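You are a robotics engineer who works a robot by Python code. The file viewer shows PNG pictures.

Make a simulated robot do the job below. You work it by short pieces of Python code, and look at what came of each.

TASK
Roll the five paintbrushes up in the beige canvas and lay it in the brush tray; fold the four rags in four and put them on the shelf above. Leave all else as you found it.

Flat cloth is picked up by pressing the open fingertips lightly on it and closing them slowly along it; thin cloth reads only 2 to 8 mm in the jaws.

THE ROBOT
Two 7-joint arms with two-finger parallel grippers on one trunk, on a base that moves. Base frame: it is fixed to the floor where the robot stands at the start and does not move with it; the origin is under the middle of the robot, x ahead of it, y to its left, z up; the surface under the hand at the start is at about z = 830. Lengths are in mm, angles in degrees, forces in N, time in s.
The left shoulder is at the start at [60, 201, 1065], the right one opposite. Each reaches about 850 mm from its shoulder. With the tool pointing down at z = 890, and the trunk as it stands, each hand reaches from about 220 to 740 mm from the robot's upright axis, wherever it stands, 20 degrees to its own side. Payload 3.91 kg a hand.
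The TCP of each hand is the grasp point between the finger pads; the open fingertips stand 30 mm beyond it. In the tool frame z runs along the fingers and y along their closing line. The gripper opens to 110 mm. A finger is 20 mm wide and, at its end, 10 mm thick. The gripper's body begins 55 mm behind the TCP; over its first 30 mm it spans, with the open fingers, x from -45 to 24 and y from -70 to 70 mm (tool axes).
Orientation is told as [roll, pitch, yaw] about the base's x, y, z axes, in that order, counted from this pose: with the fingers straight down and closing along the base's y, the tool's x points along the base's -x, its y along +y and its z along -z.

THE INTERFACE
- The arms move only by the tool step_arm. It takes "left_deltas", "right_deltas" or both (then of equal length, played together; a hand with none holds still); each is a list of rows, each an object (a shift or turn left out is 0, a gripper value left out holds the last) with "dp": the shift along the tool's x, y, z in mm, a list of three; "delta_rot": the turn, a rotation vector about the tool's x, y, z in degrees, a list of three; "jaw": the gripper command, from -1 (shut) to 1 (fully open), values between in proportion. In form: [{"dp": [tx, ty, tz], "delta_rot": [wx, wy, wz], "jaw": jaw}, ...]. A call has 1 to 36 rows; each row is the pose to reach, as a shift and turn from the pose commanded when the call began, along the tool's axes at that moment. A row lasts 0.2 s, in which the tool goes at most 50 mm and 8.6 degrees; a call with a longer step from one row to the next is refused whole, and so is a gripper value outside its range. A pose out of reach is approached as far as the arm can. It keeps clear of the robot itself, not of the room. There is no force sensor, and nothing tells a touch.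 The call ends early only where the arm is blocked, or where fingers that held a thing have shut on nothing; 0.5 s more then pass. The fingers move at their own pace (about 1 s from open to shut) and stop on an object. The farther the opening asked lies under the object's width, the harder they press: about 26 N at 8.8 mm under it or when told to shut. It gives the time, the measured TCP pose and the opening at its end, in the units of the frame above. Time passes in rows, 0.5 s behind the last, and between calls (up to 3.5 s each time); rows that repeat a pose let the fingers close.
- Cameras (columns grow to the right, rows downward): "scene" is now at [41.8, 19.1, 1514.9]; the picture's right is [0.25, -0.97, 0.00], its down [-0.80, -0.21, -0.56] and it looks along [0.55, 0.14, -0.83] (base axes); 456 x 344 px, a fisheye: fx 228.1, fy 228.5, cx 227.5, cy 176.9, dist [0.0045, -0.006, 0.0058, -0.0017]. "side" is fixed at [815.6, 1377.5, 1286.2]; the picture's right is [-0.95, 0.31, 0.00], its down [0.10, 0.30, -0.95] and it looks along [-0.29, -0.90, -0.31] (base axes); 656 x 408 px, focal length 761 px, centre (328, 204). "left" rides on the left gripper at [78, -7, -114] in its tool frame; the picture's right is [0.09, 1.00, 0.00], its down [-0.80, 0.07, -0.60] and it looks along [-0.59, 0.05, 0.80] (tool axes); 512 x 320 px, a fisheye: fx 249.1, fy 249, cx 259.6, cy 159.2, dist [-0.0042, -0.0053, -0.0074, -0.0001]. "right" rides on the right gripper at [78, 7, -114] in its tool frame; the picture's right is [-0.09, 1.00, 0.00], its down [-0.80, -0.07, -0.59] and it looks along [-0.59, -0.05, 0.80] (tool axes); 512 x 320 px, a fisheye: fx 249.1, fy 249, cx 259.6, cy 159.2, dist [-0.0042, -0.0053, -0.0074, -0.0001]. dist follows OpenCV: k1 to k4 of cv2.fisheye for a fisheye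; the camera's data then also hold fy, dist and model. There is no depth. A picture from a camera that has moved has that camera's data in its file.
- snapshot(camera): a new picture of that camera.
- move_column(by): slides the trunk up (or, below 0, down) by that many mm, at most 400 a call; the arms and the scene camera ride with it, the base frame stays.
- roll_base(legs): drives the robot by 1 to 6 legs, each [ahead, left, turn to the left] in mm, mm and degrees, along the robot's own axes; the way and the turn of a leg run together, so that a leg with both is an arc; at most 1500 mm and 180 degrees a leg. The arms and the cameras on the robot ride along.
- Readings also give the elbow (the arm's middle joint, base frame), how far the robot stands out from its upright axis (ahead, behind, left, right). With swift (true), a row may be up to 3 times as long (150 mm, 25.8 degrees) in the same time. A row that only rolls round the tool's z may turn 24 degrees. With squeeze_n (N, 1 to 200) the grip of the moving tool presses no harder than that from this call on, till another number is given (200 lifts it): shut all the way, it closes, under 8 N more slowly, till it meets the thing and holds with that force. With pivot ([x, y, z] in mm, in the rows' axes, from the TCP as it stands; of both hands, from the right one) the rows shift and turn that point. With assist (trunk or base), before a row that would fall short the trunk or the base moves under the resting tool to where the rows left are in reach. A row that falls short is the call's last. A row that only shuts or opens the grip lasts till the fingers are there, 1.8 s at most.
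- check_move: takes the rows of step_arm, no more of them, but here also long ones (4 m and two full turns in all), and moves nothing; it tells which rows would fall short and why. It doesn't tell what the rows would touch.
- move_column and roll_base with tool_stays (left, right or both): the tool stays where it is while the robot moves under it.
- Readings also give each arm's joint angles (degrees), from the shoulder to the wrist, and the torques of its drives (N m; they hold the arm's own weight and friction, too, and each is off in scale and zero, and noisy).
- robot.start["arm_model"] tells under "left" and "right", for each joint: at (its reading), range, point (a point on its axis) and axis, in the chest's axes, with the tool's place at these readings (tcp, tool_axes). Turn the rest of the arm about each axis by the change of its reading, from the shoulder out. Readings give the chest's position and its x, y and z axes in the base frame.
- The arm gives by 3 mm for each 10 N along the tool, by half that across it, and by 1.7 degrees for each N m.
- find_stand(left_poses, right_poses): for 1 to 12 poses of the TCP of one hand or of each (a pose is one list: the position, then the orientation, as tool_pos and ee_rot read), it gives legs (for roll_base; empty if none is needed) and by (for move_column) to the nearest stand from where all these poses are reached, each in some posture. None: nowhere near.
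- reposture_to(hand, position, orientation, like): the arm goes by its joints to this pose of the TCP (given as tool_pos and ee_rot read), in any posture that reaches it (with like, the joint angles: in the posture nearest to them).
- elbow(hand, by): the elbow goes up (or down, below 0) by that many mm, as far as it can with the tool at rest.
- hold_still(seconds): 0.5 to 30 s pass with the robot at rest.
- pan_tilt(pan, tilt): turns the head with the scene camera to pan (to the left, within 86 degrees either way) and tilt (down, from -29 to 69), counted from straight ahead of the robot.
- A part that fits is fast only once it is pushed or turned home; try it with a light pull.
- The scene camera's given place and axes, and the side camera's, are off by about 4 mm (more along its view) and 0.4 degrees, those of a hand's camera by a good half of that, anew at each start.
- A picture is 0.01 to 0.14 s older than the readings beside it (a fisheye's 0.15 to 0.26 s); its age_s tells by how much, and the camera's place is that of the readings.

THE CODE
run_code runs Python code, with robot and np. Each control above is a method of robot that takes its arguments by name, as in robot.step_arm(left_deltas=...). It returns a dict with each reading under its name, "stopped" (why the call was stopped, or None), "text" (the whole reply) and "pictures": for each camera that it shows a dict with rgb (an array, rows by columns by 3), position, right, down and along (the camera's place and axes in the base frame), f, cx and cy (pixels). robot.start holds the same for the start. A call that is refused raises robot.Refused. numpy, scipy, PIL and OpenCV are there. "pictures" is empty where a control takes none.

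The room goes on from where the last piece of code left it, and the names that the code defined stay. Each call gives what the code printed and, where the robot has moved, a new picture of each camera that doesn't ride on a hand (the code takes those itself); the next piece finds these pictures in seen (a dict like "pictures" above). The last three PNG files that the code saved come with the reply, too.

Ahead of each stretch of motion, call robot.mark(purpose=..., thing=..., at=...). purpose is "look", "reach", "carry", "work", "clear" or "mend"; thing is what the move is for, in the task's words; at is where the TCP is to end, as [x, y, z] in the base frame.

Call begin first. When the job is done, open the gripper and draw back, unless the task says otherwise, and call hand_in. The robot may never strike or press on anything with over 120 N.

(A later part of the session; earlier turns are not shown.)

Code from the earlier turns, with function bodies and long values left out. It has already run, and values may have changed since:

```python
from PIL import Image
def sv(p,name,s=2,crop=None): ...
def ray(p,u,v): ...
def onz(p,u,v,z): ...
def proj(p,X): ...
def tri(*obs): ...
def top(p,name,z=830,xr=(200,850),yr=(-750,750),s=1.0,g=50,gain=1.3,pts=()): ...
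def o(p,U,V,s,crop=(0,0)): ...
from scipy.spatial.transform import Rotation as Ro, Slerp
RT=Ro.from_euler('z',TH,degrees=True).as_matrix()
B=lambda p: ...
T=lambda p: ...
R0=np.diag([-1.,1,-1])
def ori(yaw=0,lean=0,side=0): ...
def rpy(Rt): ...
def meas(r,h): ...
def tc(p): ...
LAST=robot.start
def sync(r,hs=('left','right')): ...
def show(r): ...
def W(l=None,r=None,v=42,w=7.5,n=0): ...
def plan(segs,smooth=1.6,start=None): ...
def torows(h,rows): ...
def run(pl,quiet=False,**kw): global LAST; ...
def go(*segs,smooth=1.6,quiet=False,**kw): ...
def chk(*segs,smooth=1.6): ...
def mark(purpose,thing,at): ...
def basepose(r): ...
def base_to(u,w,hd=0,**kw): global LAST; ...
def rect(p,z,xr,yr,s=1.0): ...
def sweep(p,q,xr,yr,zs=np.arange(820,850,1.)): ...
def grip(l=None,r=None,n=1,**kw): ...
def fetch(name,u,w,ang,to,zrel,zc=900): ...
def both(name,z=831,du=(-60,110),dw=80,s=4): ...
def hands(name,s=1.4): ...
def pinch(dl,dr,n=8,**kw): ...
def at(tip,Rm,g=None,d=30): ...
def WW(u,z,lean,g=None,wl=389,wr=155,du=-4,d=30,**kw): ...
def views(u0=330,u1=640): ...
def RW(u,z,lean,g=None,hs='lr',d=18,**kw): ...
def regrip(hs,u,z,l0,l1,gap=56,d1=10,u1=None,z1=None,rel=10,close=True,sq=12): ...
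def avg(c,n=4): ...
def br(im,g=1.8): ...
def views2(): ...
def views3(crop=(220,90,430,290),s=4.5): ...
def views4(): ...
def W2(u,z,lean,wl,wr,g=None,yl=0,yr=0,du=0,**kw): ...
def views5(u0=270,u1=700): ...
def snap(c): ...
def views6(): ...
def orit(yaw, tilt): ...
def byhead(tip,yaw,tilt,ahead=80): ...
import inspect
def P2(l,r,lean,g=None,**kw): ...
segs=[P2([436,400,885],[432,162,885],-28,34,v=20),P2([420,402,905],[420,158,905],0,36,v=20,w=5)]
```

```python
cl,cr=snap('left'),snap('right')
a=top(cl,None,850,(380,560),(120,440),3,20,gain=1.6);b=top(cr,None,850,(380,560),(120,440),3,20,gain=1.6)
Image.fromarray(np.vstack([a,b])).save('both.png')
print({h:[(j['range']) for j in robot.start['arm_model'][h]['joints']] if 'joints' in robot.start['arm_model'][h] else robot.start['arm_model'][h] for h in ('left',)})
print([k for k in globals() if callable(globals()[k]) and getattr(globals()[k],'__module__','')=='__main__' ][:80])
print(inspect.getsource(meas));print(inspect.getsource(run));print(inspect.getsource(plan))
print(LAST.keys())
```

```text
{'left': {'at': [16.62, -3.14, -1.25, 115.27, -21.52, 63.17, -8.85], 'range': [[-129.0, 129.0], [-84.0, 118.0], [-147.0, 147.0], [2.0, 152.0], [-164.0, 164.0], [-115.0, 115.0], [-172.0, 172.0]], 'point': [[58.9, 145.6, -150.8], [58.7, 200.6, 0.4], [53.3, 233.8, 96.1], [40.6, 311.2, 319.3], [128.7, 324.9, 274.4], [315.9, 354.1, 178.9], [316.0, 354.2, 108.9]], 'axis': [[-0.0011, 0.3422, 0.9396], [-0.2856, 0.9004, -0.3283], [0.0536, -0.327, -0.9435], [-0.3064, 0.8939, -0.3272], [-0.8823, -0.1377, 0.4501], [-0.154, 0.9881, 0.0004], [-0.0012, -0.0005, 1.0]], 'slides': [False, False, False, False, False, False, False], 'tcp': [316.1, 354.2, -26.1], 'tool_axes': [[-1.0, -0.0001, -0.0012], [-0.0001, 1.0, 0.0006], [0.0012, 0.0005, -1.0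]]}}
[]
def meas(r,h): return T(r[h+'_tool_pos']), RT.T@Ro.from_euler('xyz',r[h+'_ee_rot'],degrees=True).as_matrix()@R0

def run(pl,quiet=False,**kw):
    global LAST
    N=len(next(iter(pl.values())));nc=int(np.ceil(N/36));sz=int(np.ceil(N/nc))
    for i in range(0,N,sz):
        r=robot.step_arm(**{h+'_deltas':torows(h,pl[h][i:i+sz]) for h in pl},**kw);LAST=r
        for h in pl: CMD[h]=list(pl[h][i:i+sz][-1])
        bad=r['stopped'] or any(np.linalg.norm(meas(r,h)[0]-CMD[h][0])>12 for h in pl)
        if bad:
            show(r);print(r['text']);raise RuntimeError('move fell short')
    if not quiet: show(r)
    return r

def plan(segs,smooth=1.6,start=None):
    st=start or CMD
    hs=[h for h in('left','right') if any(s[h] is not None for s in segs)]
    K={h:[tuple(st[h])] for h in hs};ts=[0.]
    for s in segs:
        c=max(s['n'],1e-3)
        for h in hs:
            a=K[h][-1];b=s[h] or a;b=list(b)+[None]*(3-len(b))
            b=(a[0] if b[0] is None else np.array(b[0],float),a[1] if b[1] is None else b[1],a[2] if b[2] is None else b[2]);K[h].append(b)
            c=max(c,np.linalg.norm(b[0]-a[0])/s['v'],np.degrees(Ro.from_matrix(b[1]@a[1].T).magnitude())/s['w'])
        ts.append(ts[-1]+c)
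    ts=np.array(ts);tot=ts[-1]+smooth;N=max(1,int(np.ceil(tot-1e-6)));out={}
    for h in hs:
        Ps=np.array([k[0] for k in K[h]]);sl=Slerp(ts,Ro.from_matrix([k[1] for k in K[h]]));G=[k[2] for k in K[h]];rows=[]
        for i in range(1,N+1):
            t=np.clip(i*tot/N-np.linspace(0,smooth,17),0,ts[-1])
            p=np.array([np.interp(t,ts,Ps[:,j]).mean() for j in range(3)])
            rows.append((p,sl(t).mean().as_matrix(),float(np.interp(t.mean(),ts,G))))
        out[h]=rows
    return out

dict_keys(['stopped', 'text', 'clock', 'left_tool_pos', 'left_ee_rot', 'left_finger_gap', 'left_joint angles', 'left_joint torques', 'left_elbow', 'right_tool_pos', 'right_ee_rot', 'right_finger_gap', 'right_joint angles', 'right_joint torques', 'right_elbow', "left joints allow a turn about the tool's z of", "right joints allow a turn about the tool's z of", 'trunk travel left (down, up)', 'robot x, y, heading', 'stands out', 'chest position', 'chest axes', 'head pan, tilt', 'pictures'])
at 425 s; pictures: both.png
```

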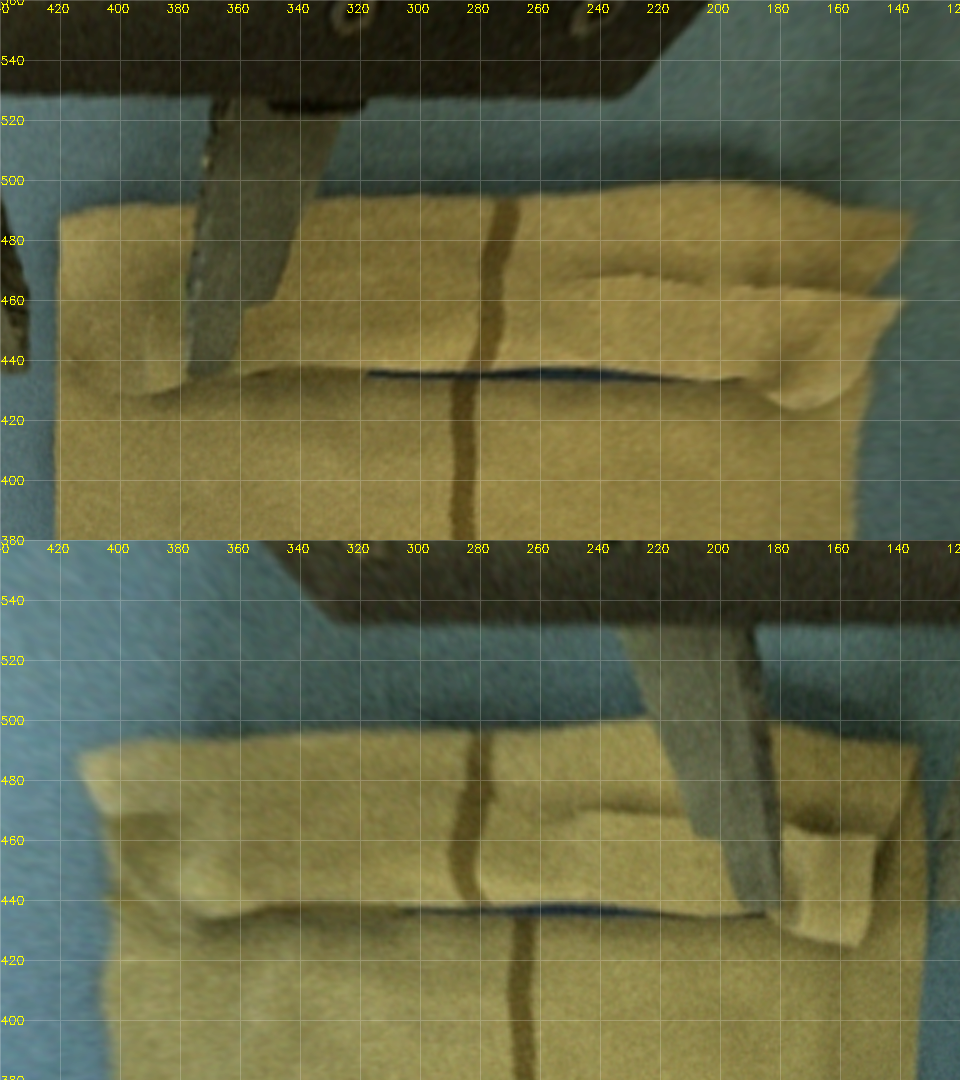

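```python
from scipy.optimize import least_squares
AM=robot.start['arm_model']
def fk(h,q,r=None):
    r=r or LAST;m=AM[h];Rm=np.eye(3);t=np.zeros(3);pts=[]
    for i in range(7):
        p=np.array(m['point'][i]);a=np.array(m['axis'][i]);Ri=Ro.from_rotvec(a/np.linalg.norm(a)*np.radians(q[i]-m['at'][i])).as_matrix()
        pts.append(Rm@p+t);t=t+Rm@(p-Ri@p);Rm=Rm@Ri
    C=np.array(r['chest axes']).T;c=np.array(r['chest position'])
    f=lambda p:T(C@p+c)
    return f(Rm@np.array(m['tcp'])+t),RT.T@C@Rm@np.array(m['tool_axes']).T,np.array([f(p) for p in pts])
for h in('left','right'):
    p,Rm,pts=fk(h,LAST[h+'_joint angles']);print(h,p.round(1),meas(LAST,h)[0].round(1),Ro.from_matrix(Rm@meas(LAST,h)[1].T).magnitude()*57.3,pts[3].round(),T(LAST[h+'_elbow']).round(),AM[h]['range'])
def ik(h,p,Rm,q0,ew=None,r=None):
    rg=np.array(AM[h]['range'])
    def f(q):
        P,Q,pts=fk(h,q,r);e=list(P-p)+list(Ro.from_matrix(Q@Rm.T).as_rotvec()*300)+list((q-q0)*.01)
        if ew is not None:e.append((pts[3][1]-ew)*.1)
        return e
    s=least_squares(f,np.clip(q0,rg[:,0]+1,rg[:,1]-1),bounds=(rg[:,0],rg[:,1]));P,Q,pts=fk(h,s.x,r)
    return s.x,np.linalg.norm(P-p),pts
for h,w,ew in(('left',385,660),('right',170,-90)):
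  for u,z,ln in((470,900,25),(465,852,30),(420,860,-30),(295,831,0),(295,831,-15),(530,840,35)):
    p,Rm,_=at([u,w,z],ori(0,ln));q,e,pts=ik(h,p,Rm,np.array([10,40,10,100,-40,40,20.]) if h=='right' else np.array([10,40,10,100,-40,40,20.]),ew);print(h,u,ln,q.round(),round(e,1),pts[3].round())
cs=snap('side');sv(br(cs['rgb'],1.5),'side.png',10,(255,185,345,280))
sv(np.hstack([br(cl['rgb'],1.5)[80:180,20:300],br(cr['rgb'],1.5)[80:180,220:500]]),'hands.png',3)
```

```text
left [417.8 401.7 935.4] [419.3 402.3 934.9] 0.07873252047515435 [ 198.  393. 1362.] [ 197.  394. 1362.] [[-129.0, 129.0], [-84.0, 118.0], [-147.0, 147.0], [2.0, 152.0], [-164.0, 164.0], [-115.0, 115.0], [-172.0, 172.0]]
right [417.5 156.8 936.1] [418.8 157.5 935.6] 0.09513907789706688 [ 190.  281. 1316.] [ 190.  281. 1316.] [[-129.0, 129.0], [-84.0, 118.0], [-147.0, 147.0], [2.0, 152.0], [-164.0, 164.0], [-115.0, 115.0], [-172.0, 172.0]]
left 470 25 [ 21.  77.  73.  76. -65. 108.  56.] 0.3 [ 376.  630. 1097.]
left 465 30 [ 22.  83.  70.  73. -67. 108.  53.] 0.3 [ 381.  624. 1061.]
left 420 -30 [  23.   55.   54.  134. -113.   68.  109.] 0.0 [ 324.  660. 1210.]
left 295 0 [ 23.  55.  55. 135. -80.  62.  96.] 0.0 [ 324.  660. 1212.]
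left 295 -15 [  24.   66.   62.  145. -103.   79.  116.] 0.0 [ 350.  659. 1151.]
left 530 35 [ 11.  88.  67.  44. -69. 115.  37.] 1.5 [ 402.  555. 1054.]
right 470 25 [ 25.  75.  74.  78. -65. 108.  54.] 0.2 [ 369.  -69. 1098.]
right 465 30 [ 26.  81.  71.  75. -67. 108.  52.] 0.3 [ 374.  -63. 1062.]
right 420 -30 [  26.   49.   51.  136. -114.   61.  108.] 0.0 [ 302.  -90. 1236.]
right 295 0 [ 26.  48.  51. 137. -79.  56.  91.] 0.0 [ 301.  -90. 1239.]
right 295 -15 [  26.   55.   56.  148. -103.   67.  115.] 0.0 [ 322.  -90. 1207.]
right 530 35 [ 14.  86.  66.  46. -68. 115.  36.] 1.3 [ 399.    4. 1056.]
at 425 s; pictures: side.png, hands.png
```

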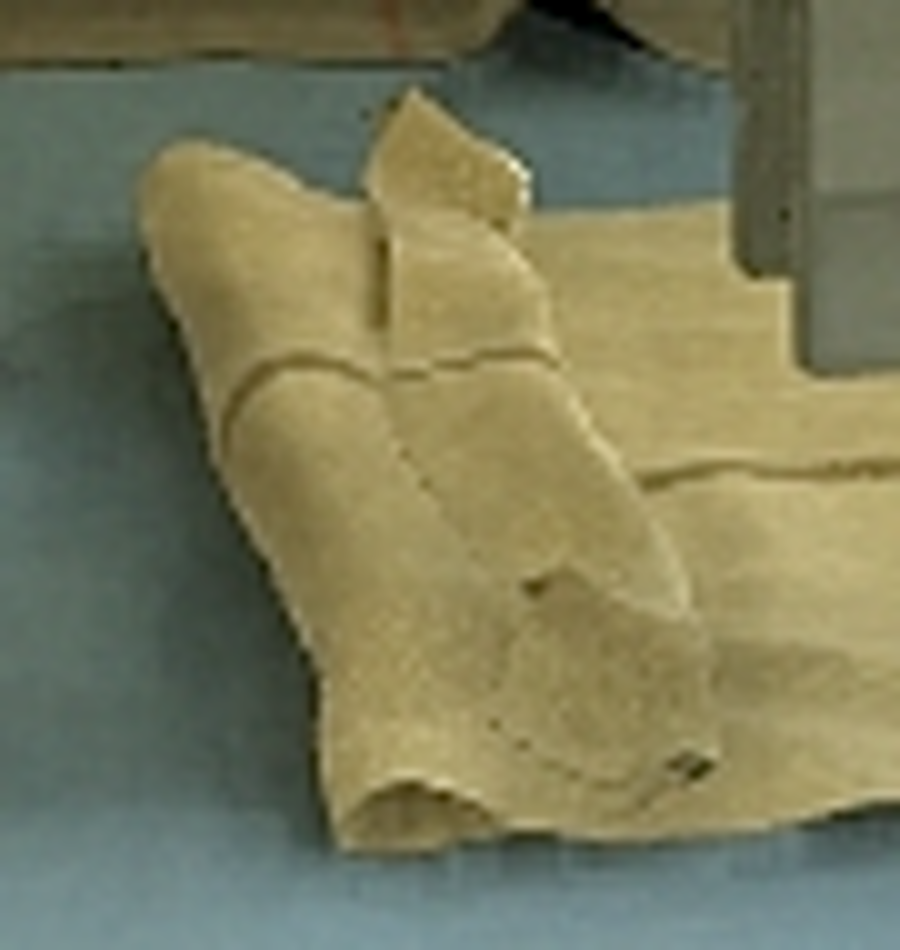

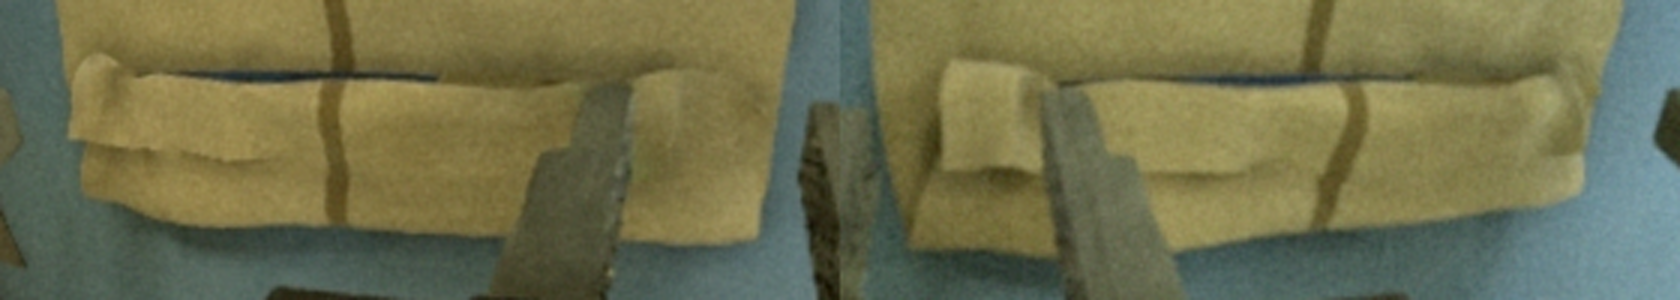

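```python
def onw(p,u,v,w):
    d=ray(p,u,v);q=np.array(p['position']);return q+d*(w-q[1])/d[1]
for U,V in((222,440),(245,385),(300,357),(380,378),(395,374),(500,353),(555,362),(640,487),(720,467)):
    print((U,V),onw(*o(cs,U,V,10,(255,185)),277).round(1))
print('R corner',tri(o(cs,415,90,10,(255,185)),o(cl,68,139,3,(20,80)),o(cr,945-840,168,3,(220,80))))
print('R fold corner',tri(o(cs,525,175,10,(255,185)),o(cr,950-840,60,3,(220,80))))
print('R pleat',tri(o(cs,392,215,10,(255,185)),o(cr,1040-840,172,3,(220,80))))
for w in(375,385,395):print('L pleat',onw(*o(cs,530,585,10,(255,185)),w).round(1),onw(*o(cs,570,568,10,(255,185)),w).round(1))
for w in(400,410,420):print('L corner',onw(*o(cs,490,722,10,(255,185)),w).round(1),onw(*o(cs,700,765,10,(255,185)),w).round(1))
sv(np.hstack([br(cl['rgb'],1.6)[85:175,190:300],br(cr['rgb'],1.6)[85:175,400:510]]),'hands.png',7)
```

```text
(222, 440) [497.3 277.  845.8]
(245, 385) [493.3 277.  855.3]
(300, 357) [483.9 277.  859.7]
(380, 378) [470.5 277.  855. ]
(395, 374) [468.  277.  855.6]
(500, 353) [450.1 277.  858.1]
(555, 362) [440.8 277.  855.9]
(640, 487) [426.3 277.  832.4]
(720, 467) [412.5 277.  835. ]
R corner (array([449.8, 153.4, 865.2]), [[-2.3, 0.4], [-2.8, -1.3], [3.5, -2.4]])
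R fold corner (array([425.4, 154.1, 848.3]), [[-0.0, -0.0], [0.0, -0.1]])
R pleat (array([457.8, 179.6, 853.4]), [[-2.2, -1.3], [1.1, -4.9]])
L pleat [461.5 375.  854.7] [455.2 375.  857.1]
L pleat [463.2 385.  858.7] [456.9 385.  861. ]
L pleat [464.8 395.  862.6] [458.6 395.  865. ]
L corner [472.  400.  842.6] [439.3 400.  832.9]
L corner [473.6 410.  846.8] [441.2 410.  837.2]
L corner [475.2 420.  851. ] [443.1 420.  841.4]
at 425 s; pictures: hands.png
```

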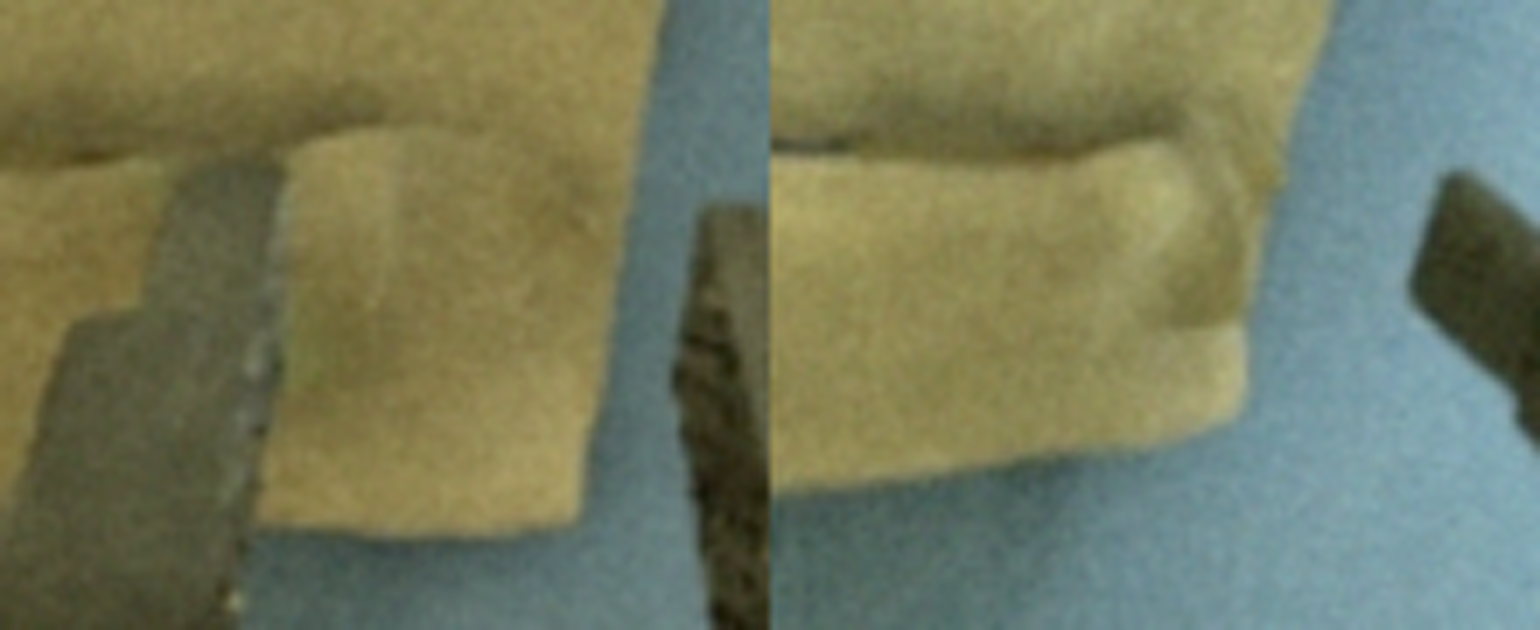

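```python
def jpath(h,q0,q1):
    for s in np.linspace(0,1,9):
        p,Rm,pts=fk(h,q0+(q1-q0)*s);print('  tip',(p+30*Rm[:,2]).round(),'cam',(p+Rm@[78,0,-114]).round(),'wr',pts[5].round(),'el',pts[3].round())
qr=np.array(LAST['right_joint angles']);ql=np.array(LAST['left_joint angles'])
qr1,e,pts=ik('right',np.array([436,156,935.]),ori(90),np.array([0,40,20,105,-45,45,-40.]),-20);print(qr1.round(),e);jpath('right',qr,qr1)
ql1,e,pts=ik('left',np.array([400,410,935.]),ori(0),np.array([0,30,0,115,-35,35,20.]),570);print(ql1.round(),e);jpath('left',ql,ql1)
```

```text
[  4.  33.  23. 109. -40.  53. -45.] 0.0003213539536221154
  tip [418. 157. 906.] cam [ 339.  156. 1050.] wr [ 417.  156. 1141.] el [ 190.  281. 1316.]
  tip [462. 186. 873.] cam [ 366.  144. 1000.] wr [ 426.  153. 1103.] el [ 224.  247. 1321.]
  tip [501. 203. 857.] cam [394. 138. 962.] wr [ 430.  154. 1075.] el [ 251.  210. 1325.]
  tip [531. 204. 851.] cam [417. 131. 944.] wr [ 432.  157. 1059.] el [ 270.  169. 1326.]
  tip [546. 192. 852.] cam [431. 120. 943.] wr [ 433.  162. 1056.] el [ 282.  128. 1326.]
  tip [543. 174. 855.] cam [436. 106. 959.] wr [ 435.  165. 1063.] el [ 286.   87. 1326.]
  tip [522. 159. 862.] cam [436.  94. 985.] wr [ 437.  165. 1081.] el [ 283.   48. 1326.]
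  tip [484. 153. 877.] cam [ 435.   83. 1017.] wr [ 438.  162. 1107.] el [ 273.   12. 1325.]
  tip [436. 156. 905.] cam [ 436.   78. 1049.] wr [ 436.  156. 1140.] el [ 257.  -20. 1326.]
[ -9.  29.  11. 115. -34.  48.  44.] 0.0009758625554890654
  tip [418. 402. 905.] cam [ 340.  401. 1049.] wr [ 417.  401. 1140.] el [ 198.  393. 1362.]
  tip [402. 403. 892.] cam [ 334.  402. 1041.] wr [ 418.  402. 1127.] el [ 213.  414. 1361.]
  tip [390. 404. 884.] cam [ 329.  403. 1036.] wr [ 417.  402. 1118.] el [ 224.  437. 1360.]
  tip [382. 405. 880.] cam [ 325.  404. 1034.] wr [ 416.  403. 1112.] el [ 233.  460. 1359.]
  tip [378. 405. 879.] cam [ 322.  405. 1033.] wr [ 413.  403. 1111.] el [ 239.  483. 1357.]
  tip [378. 406. 881.] cam [ 321.  406. 1035.] wr [ 411.  404. 1114.] el [ 242.  506. 1355.]
  tip [382. 406. 886.] cam [ 320.  407. 1038.] wr [ 408.  405. 1120.] el [ 242.  529. 1353.]
  tip [389. 408. 894.] cam [ 321.  408. 1043.] wr [ 404.  407. 1129.] el [ 239.  550. 1352.]
  tip [400. 410. 905.] cam [ 322.  410. 1049.] wr [ 400.  410. 1140.] el [ 234.  570. 1350.]
at 425 s; pictures: none, as the robot has not moved
```

```python
def repost(h,p,Rm,like):
    global LAST
    e=Ro.from_matrix(RT@Rm@R0.T).as_euler('xyz',degrees=True)
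    r=robot.reposture_to(hand=h,position=[float(x) for x in B(p)],orientation=[float(x) for x in e],like=[float(x) for x in like]);LAST=r;sync(r,(h,));show(r);return r
mark('mend','arm posture',[436,156,1000])
go(W(r=([420,150,1000],ori(0),46),v=35),quiet=True)
ql1,e,pts=ik('left',np.array([410,415,935.]),ori(0),np.array([0,30,0,115,-35,35,20.]),600)
repost('left',[410,415,935],ori(0),ql1)
qr=np.array(LAST['right_joint angles'])
qr1,e,pts=ik('right',np.array([436,156,990.]),ori(90),np.array([0,40,20,105,-45,45,-40.]),-40);print(qr1.round(),e);jpath('right',qr,qr1)
```

```text
t=428.9 stopped=None
 l p=[410.2 415.2 935.4] err=[0. 0. 0.] aerr=0.0 gap=36.4 q=[3, 32, 25, 114, -41, 52, 48] el=[ 246.  601. 1331.]
 r p=[ 419.5  150.2 1000.2] err=[-0.5  0.2  0.2] aerr=0.2 gap=46.0 q=[-71, 59, -88, 109, -137, -68, 151] el=[ 163.  288. 1322.]
[ 11.  29.  35. 106. -39.  64. -46.] 0.0005642435711264395
  tip [419. 150. 971.] cam [ 340.  149. 1114.] wr [ 418.  149. 1206.] el [ 164.  288. 1322.]
  tip [477. 181. 922.] cam [ 381.  135. 1046.] wr [ 438.  144. 1151.] el [ 205.  252. 1329.]
  tip [526. 204. 896.] cam [417. 131. 994.] wr [ 447.  145. 1110.] el [ 239.  211. 1332.]
  tip [563. 208. 887.] cam [445. 128. 967.] wr [ 450.  150. 1085.] el [ 262.  165. 1333.]
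  tip [582. 196. 887.] cam [459. 120. 965.] wr [ 451.  158. 1079.] el [ 275.  119. 1333.]
  tip [577. 175. 891.] cam [460. 108. 983.] wr [ 451.  164. 1089.] el [ 278.   73. 1332.]
  tip [548. 159. 901.] cam [ 452.   96. 1017.] wr [ 450.  166. 1115.] el [ 271.   30. 1331.]
  tip [499. 153. 923.] cam [ 443.   85. 1060.] wr [ 446.  163. 1151.] el [ 256.   -8. 1331.]
  tip [436. 156. 960.] cam [ 436.   78. 1104.] wr [ 436.  156. 1195.] el [ 235.  -40. 1331.]
at 429 s; pictures: scene, side
```

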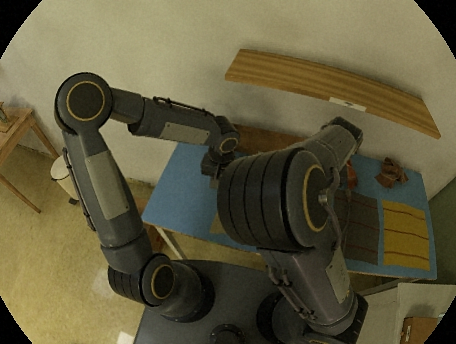

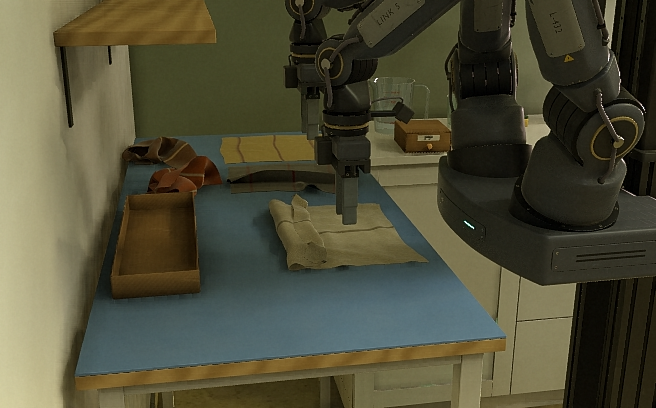

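```python
repost('right',[436,156,990],ori(90),qr1)
mark('reach','beige canvas',[436,157,905])
go(W(r=([436,157,905],ori(90),50),v=32))
hands('hands.png')
cr=snap('right');cl=snap('left');cs=snap('side')
top(cr,'top.png',858,(380,520),(100,260),5,20,gain=1.6)
sv(br(cs['rgb'],1.5),'side.png',8,(245,160,365,280))
```

```text
t=433.9 stopped=None
 l p=[410.  415.  935.1] err=[-0.2 -0.2 -0.3] aerr=0.5 gap=36.4 q=[3, 32, 24, 114, -42, 52, 49] el=[ 246.  600. 1332.]
 r p=[435.6 156.2 990.5] err=[0. 0. 0.] aerr=0.0 gap=46.0 q=[9, 28, 33, 106, -38, 64, -47] el=[ 231.  -36. 1335.]
t=435.3 stopped=None
 l p=[409.9 414.8 935.2] err=[-0.3 -0.3 -0.2] aerr=0.4 gap=36.4 q=[3, 32, 24, 114, -42, 52, 49] el=[ 245.  600. 1333.]
 r p=[436.4 157.  904.3] err=[ 0.4 -0.  -0.7] aerr=0.4 gap=49.9 q=[8, 38, 26, 110, -48, 51, -40] el=[ 278.  -29. 1305.]
at 435 s; pictures: scene, side, hands.png, top.png, side.png
```

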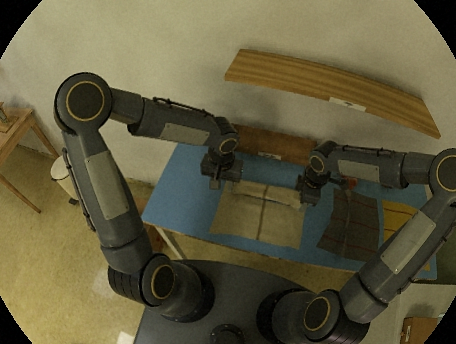

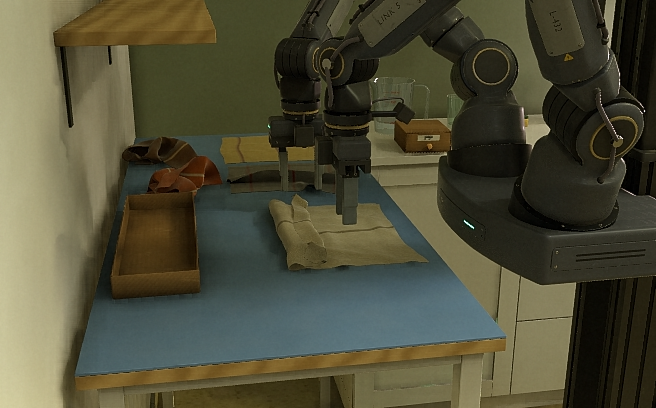

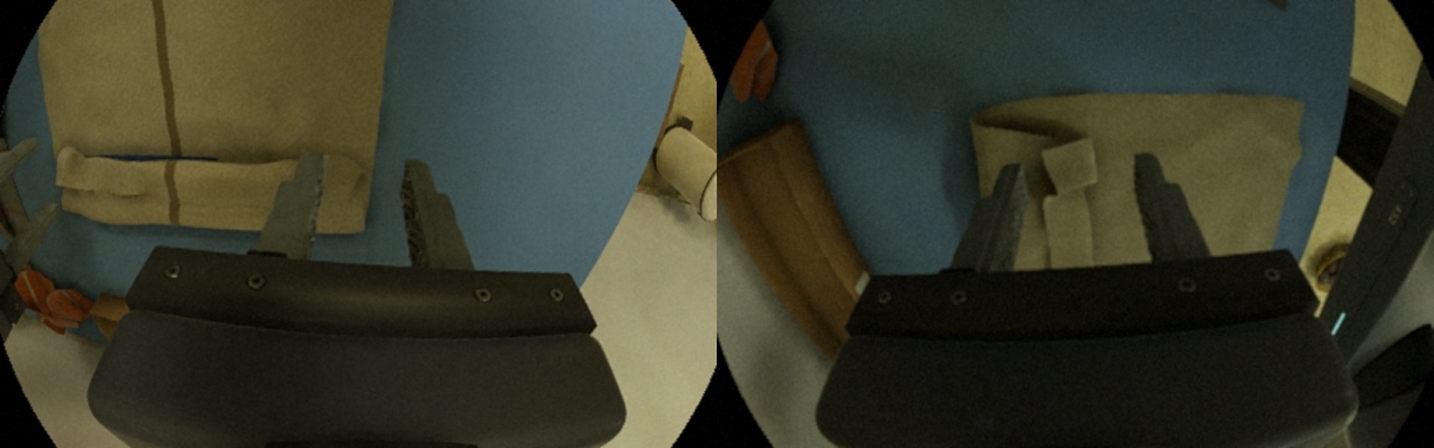

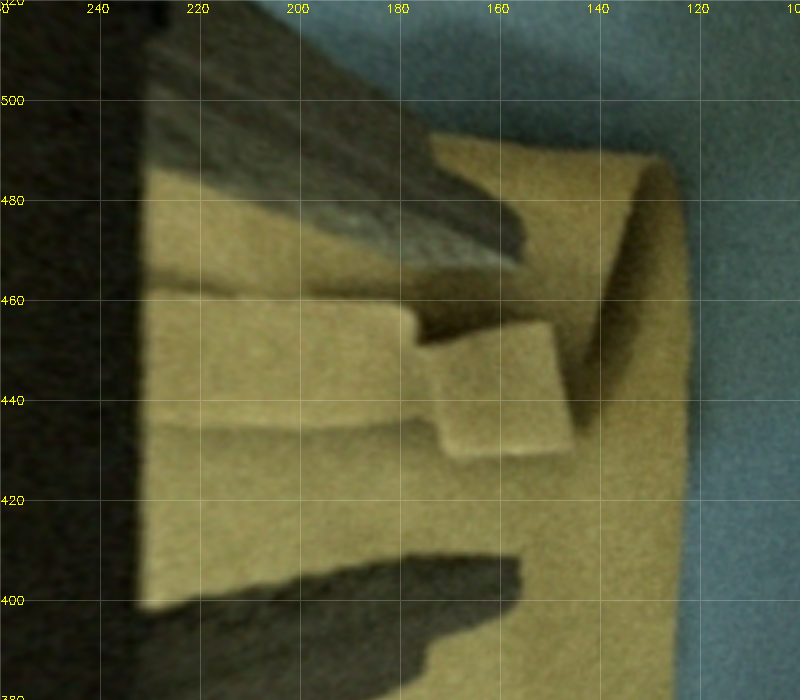

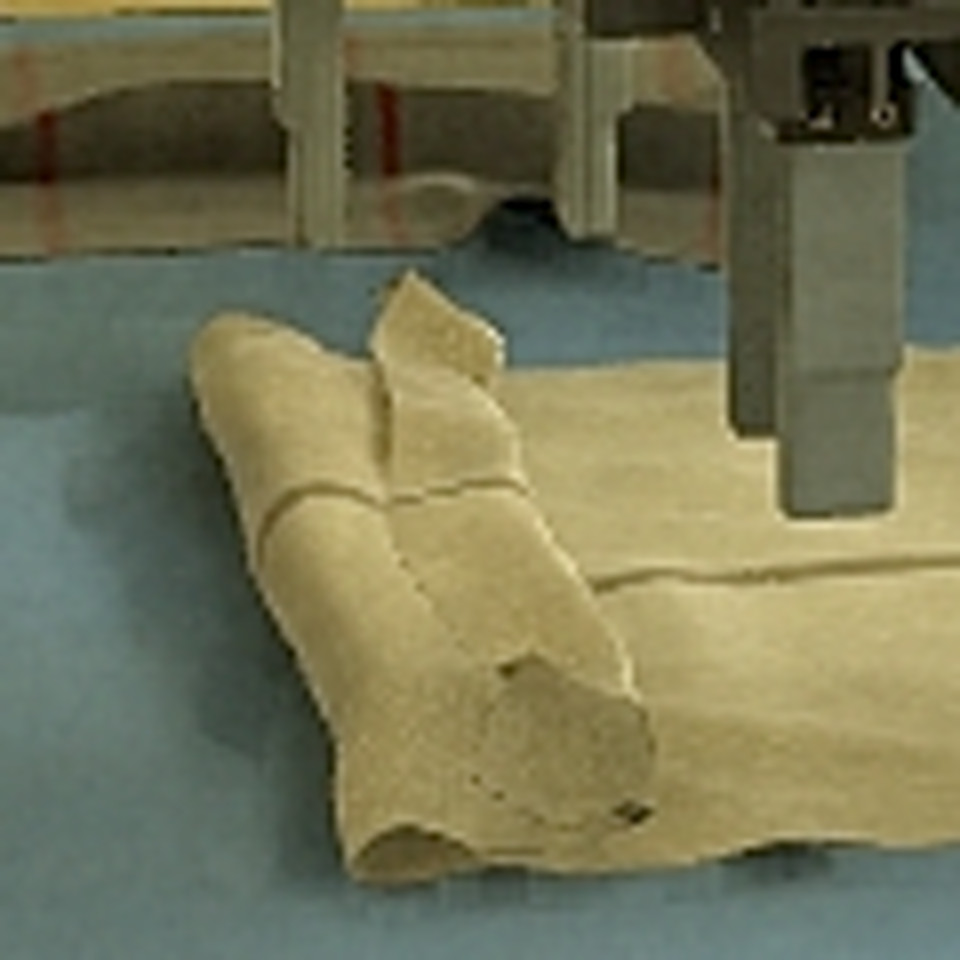

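```python
mark('reach','beige canvas',[434,157,882])
go(W(r=([436,157,882],ori(90),50),v=10),quiet=True)
pinch(None,[-3,0,0],n=6)
cr=snap('right');sv(br(cr['rgb'],1.5),'r1.png',2)
mark('work','beige canvas',[430,162,940])
go(W(r=([432,160,915],ori(90),None),v=10),W(r=([436,166,945],ori(90),None),v=10))
hands('hands.png')
sv(br(snap('side')['rgb'],1.5),'side.png',6,(235,130,385,280))
```

```text
t=439.6 stopped=None
 l p=[410.  415.  935.2] err=[-0.2 -0.2 -0.2] aerr=0.5 gap=36.4 q=[3, 32, 24, 114, -42, 52, 49] el=[ 245.  600. 1332.]
 r p=[433.2 157.3 882. ] err=[ 0.2  0.3 -0. ] aerr=0.4 gap=1.8 q=[8, 40, 24, 112, -50, 48, -38] el=[ 289.  -26. 1297.]
t=441.7 stopped=None
 l p=[410.  415.  935.1] err=[-0.2 -0.2 -0.3] aerr=0.4 gap=36.4 q=[3, 31, 24, 114, -41, 52, 49] el=[ 245.  600. 1332.]
 r p=[436.5 166.3 944.8] err=[ 0.5  0.3 -0.2] aerr=0.3 gap=1.8 q=[8, 34, 30, 108, -43, 57, -41] el=[ 260.  -31. 1319.]
at 442 s; pictures: scene, side, r1.png, hands.png, side.png
```

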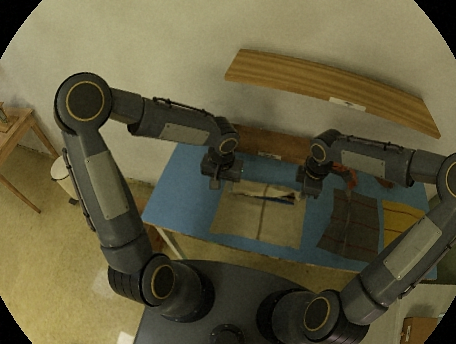

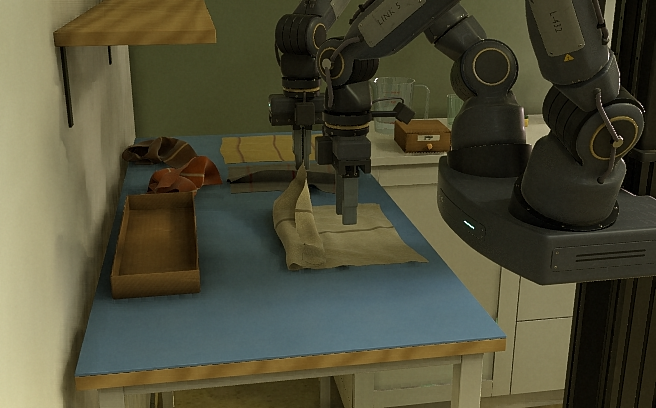

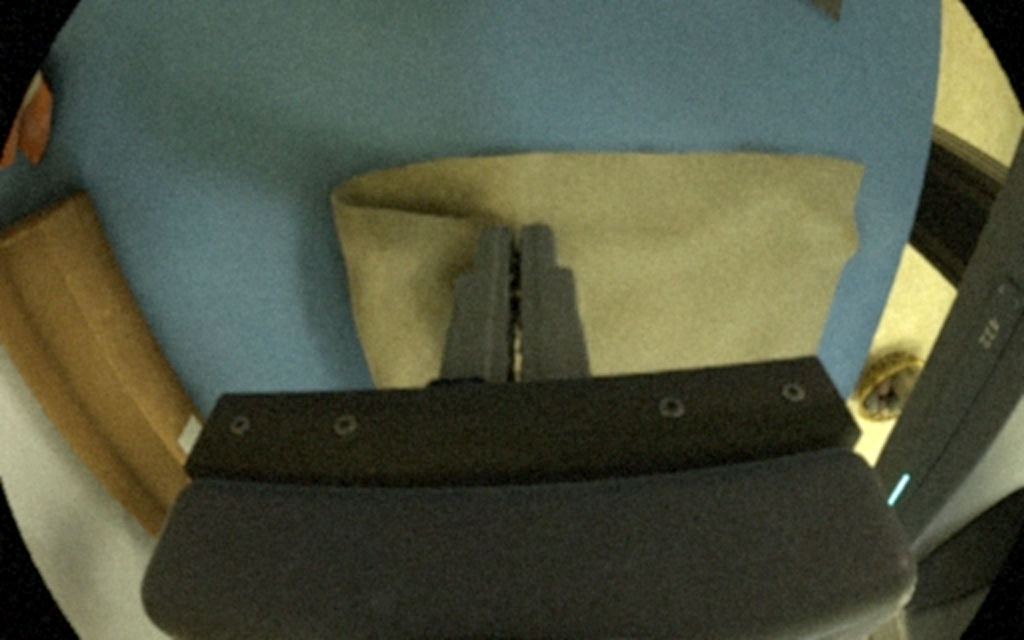

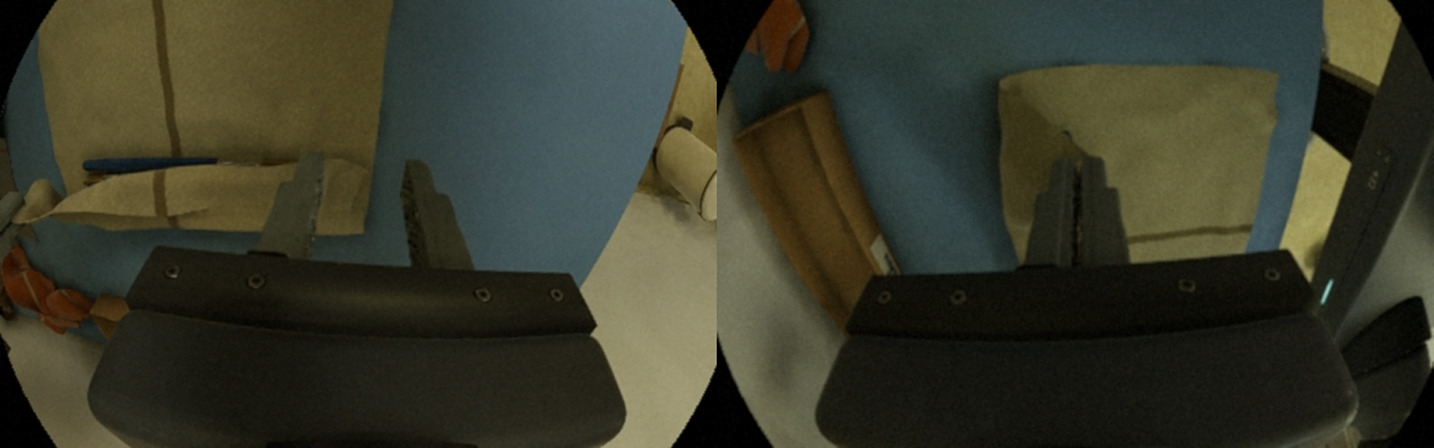

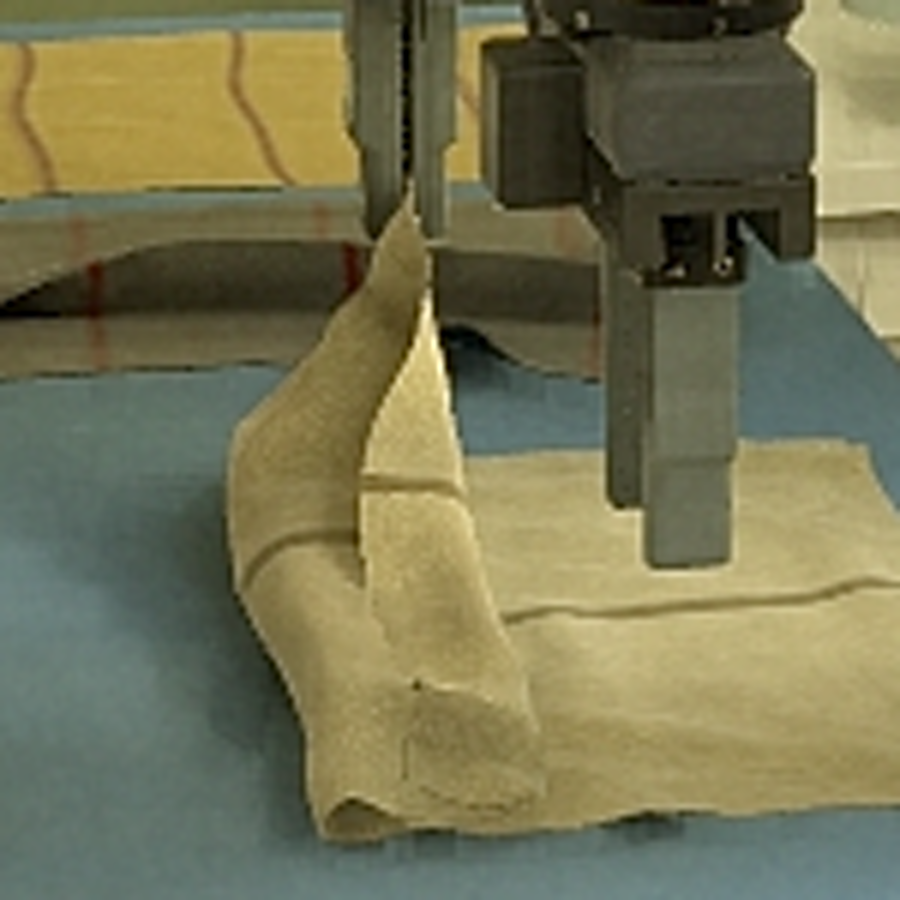

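```python
mark('work','beige canvas',[400,148,905])
go(W(r=at([416,154,900],ori(90,-8)),v=9),W(r=at([404,146,876],ori(90,-16)),v=9))
hands('hands.png')
sv(br(snap('side')['rgb'],1.5),'side.png',6,(235,130,385,280))
```

```text
t=444.2 stopped=None
 l p=[410.  415.  935.1] err=[-0.2 -0.2 -0.3] aerr=0.4 gap=36.4 q=[3, 32, 24, 114, -41, 52, 49] el=[ 246.  600. 1332.]
 r p=[396.3 146.6 904.8] err=[ 0.6  0.6 -0. ] aerr=0.4 gap=1.8 q=[2, 28, 19, 130, -73, 33, -12] el=[ 230.  -19. 1343.]
at 444 s; pictures: scene, side, hands.png, side.png
```

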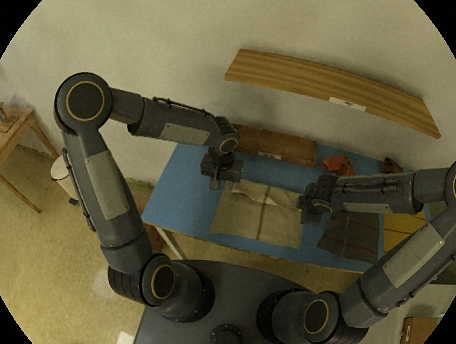

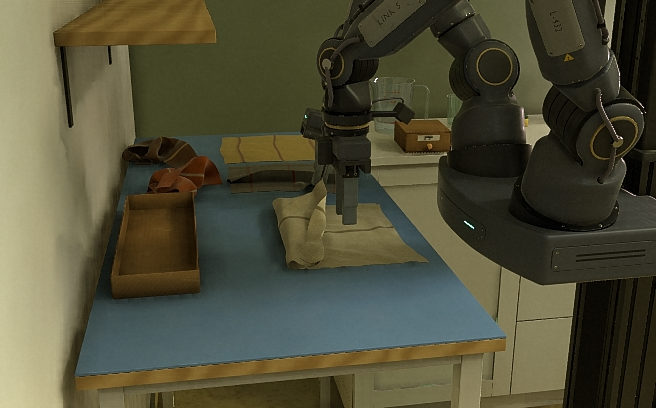

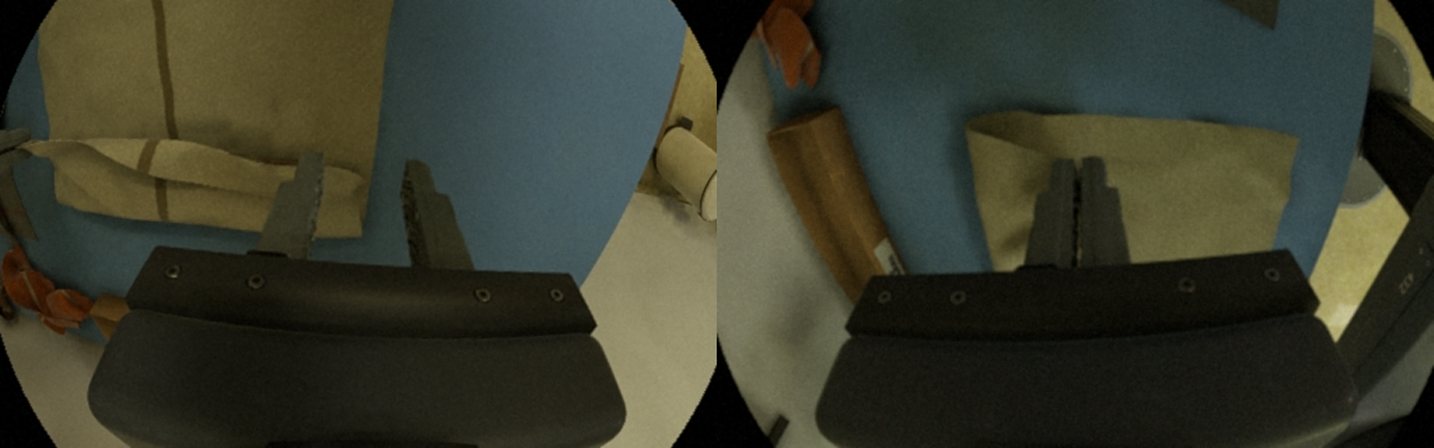

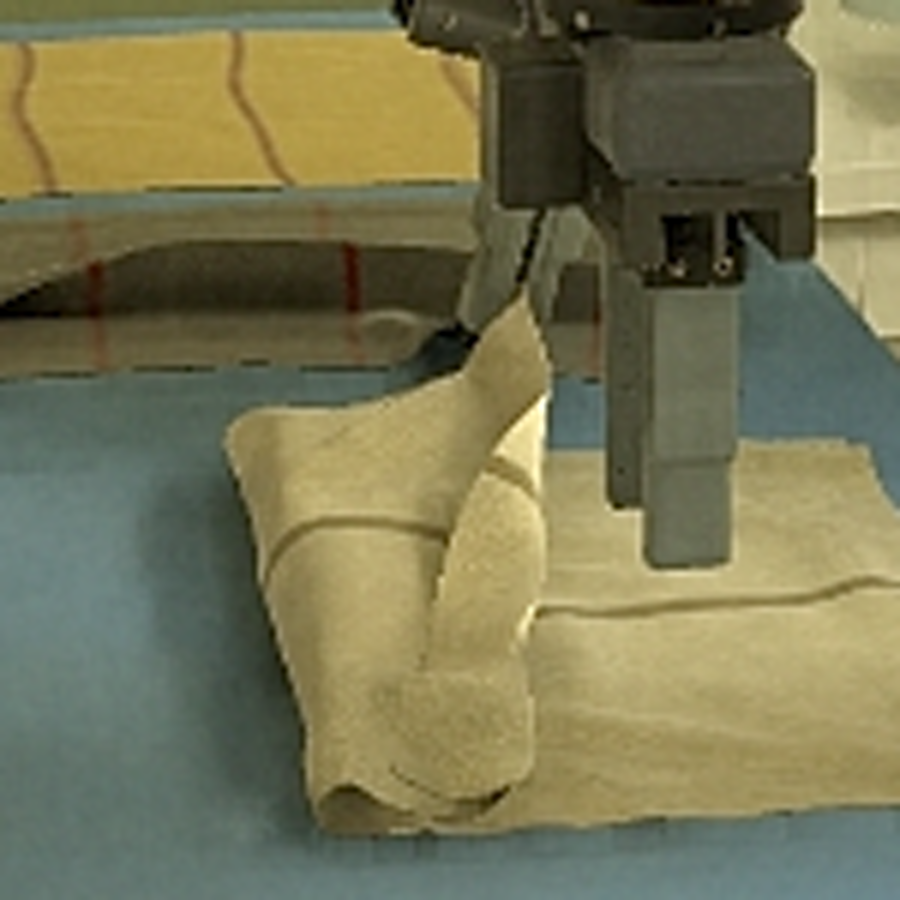

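```python
cl=snap('left');cs=snap('side');cr=snap('right')
sv(br(cl['rgb'],1.6),'l.png',5,(10,80,290,190))
sv(br(cs['rgb'],1.5),'side.png',10,(260,170,340,280))
top(snap('scene'),'top.png',840,(250,560),(80,480),3,50)
```

```text
at 444 s; pictures: l.png, side.png, top.png
```

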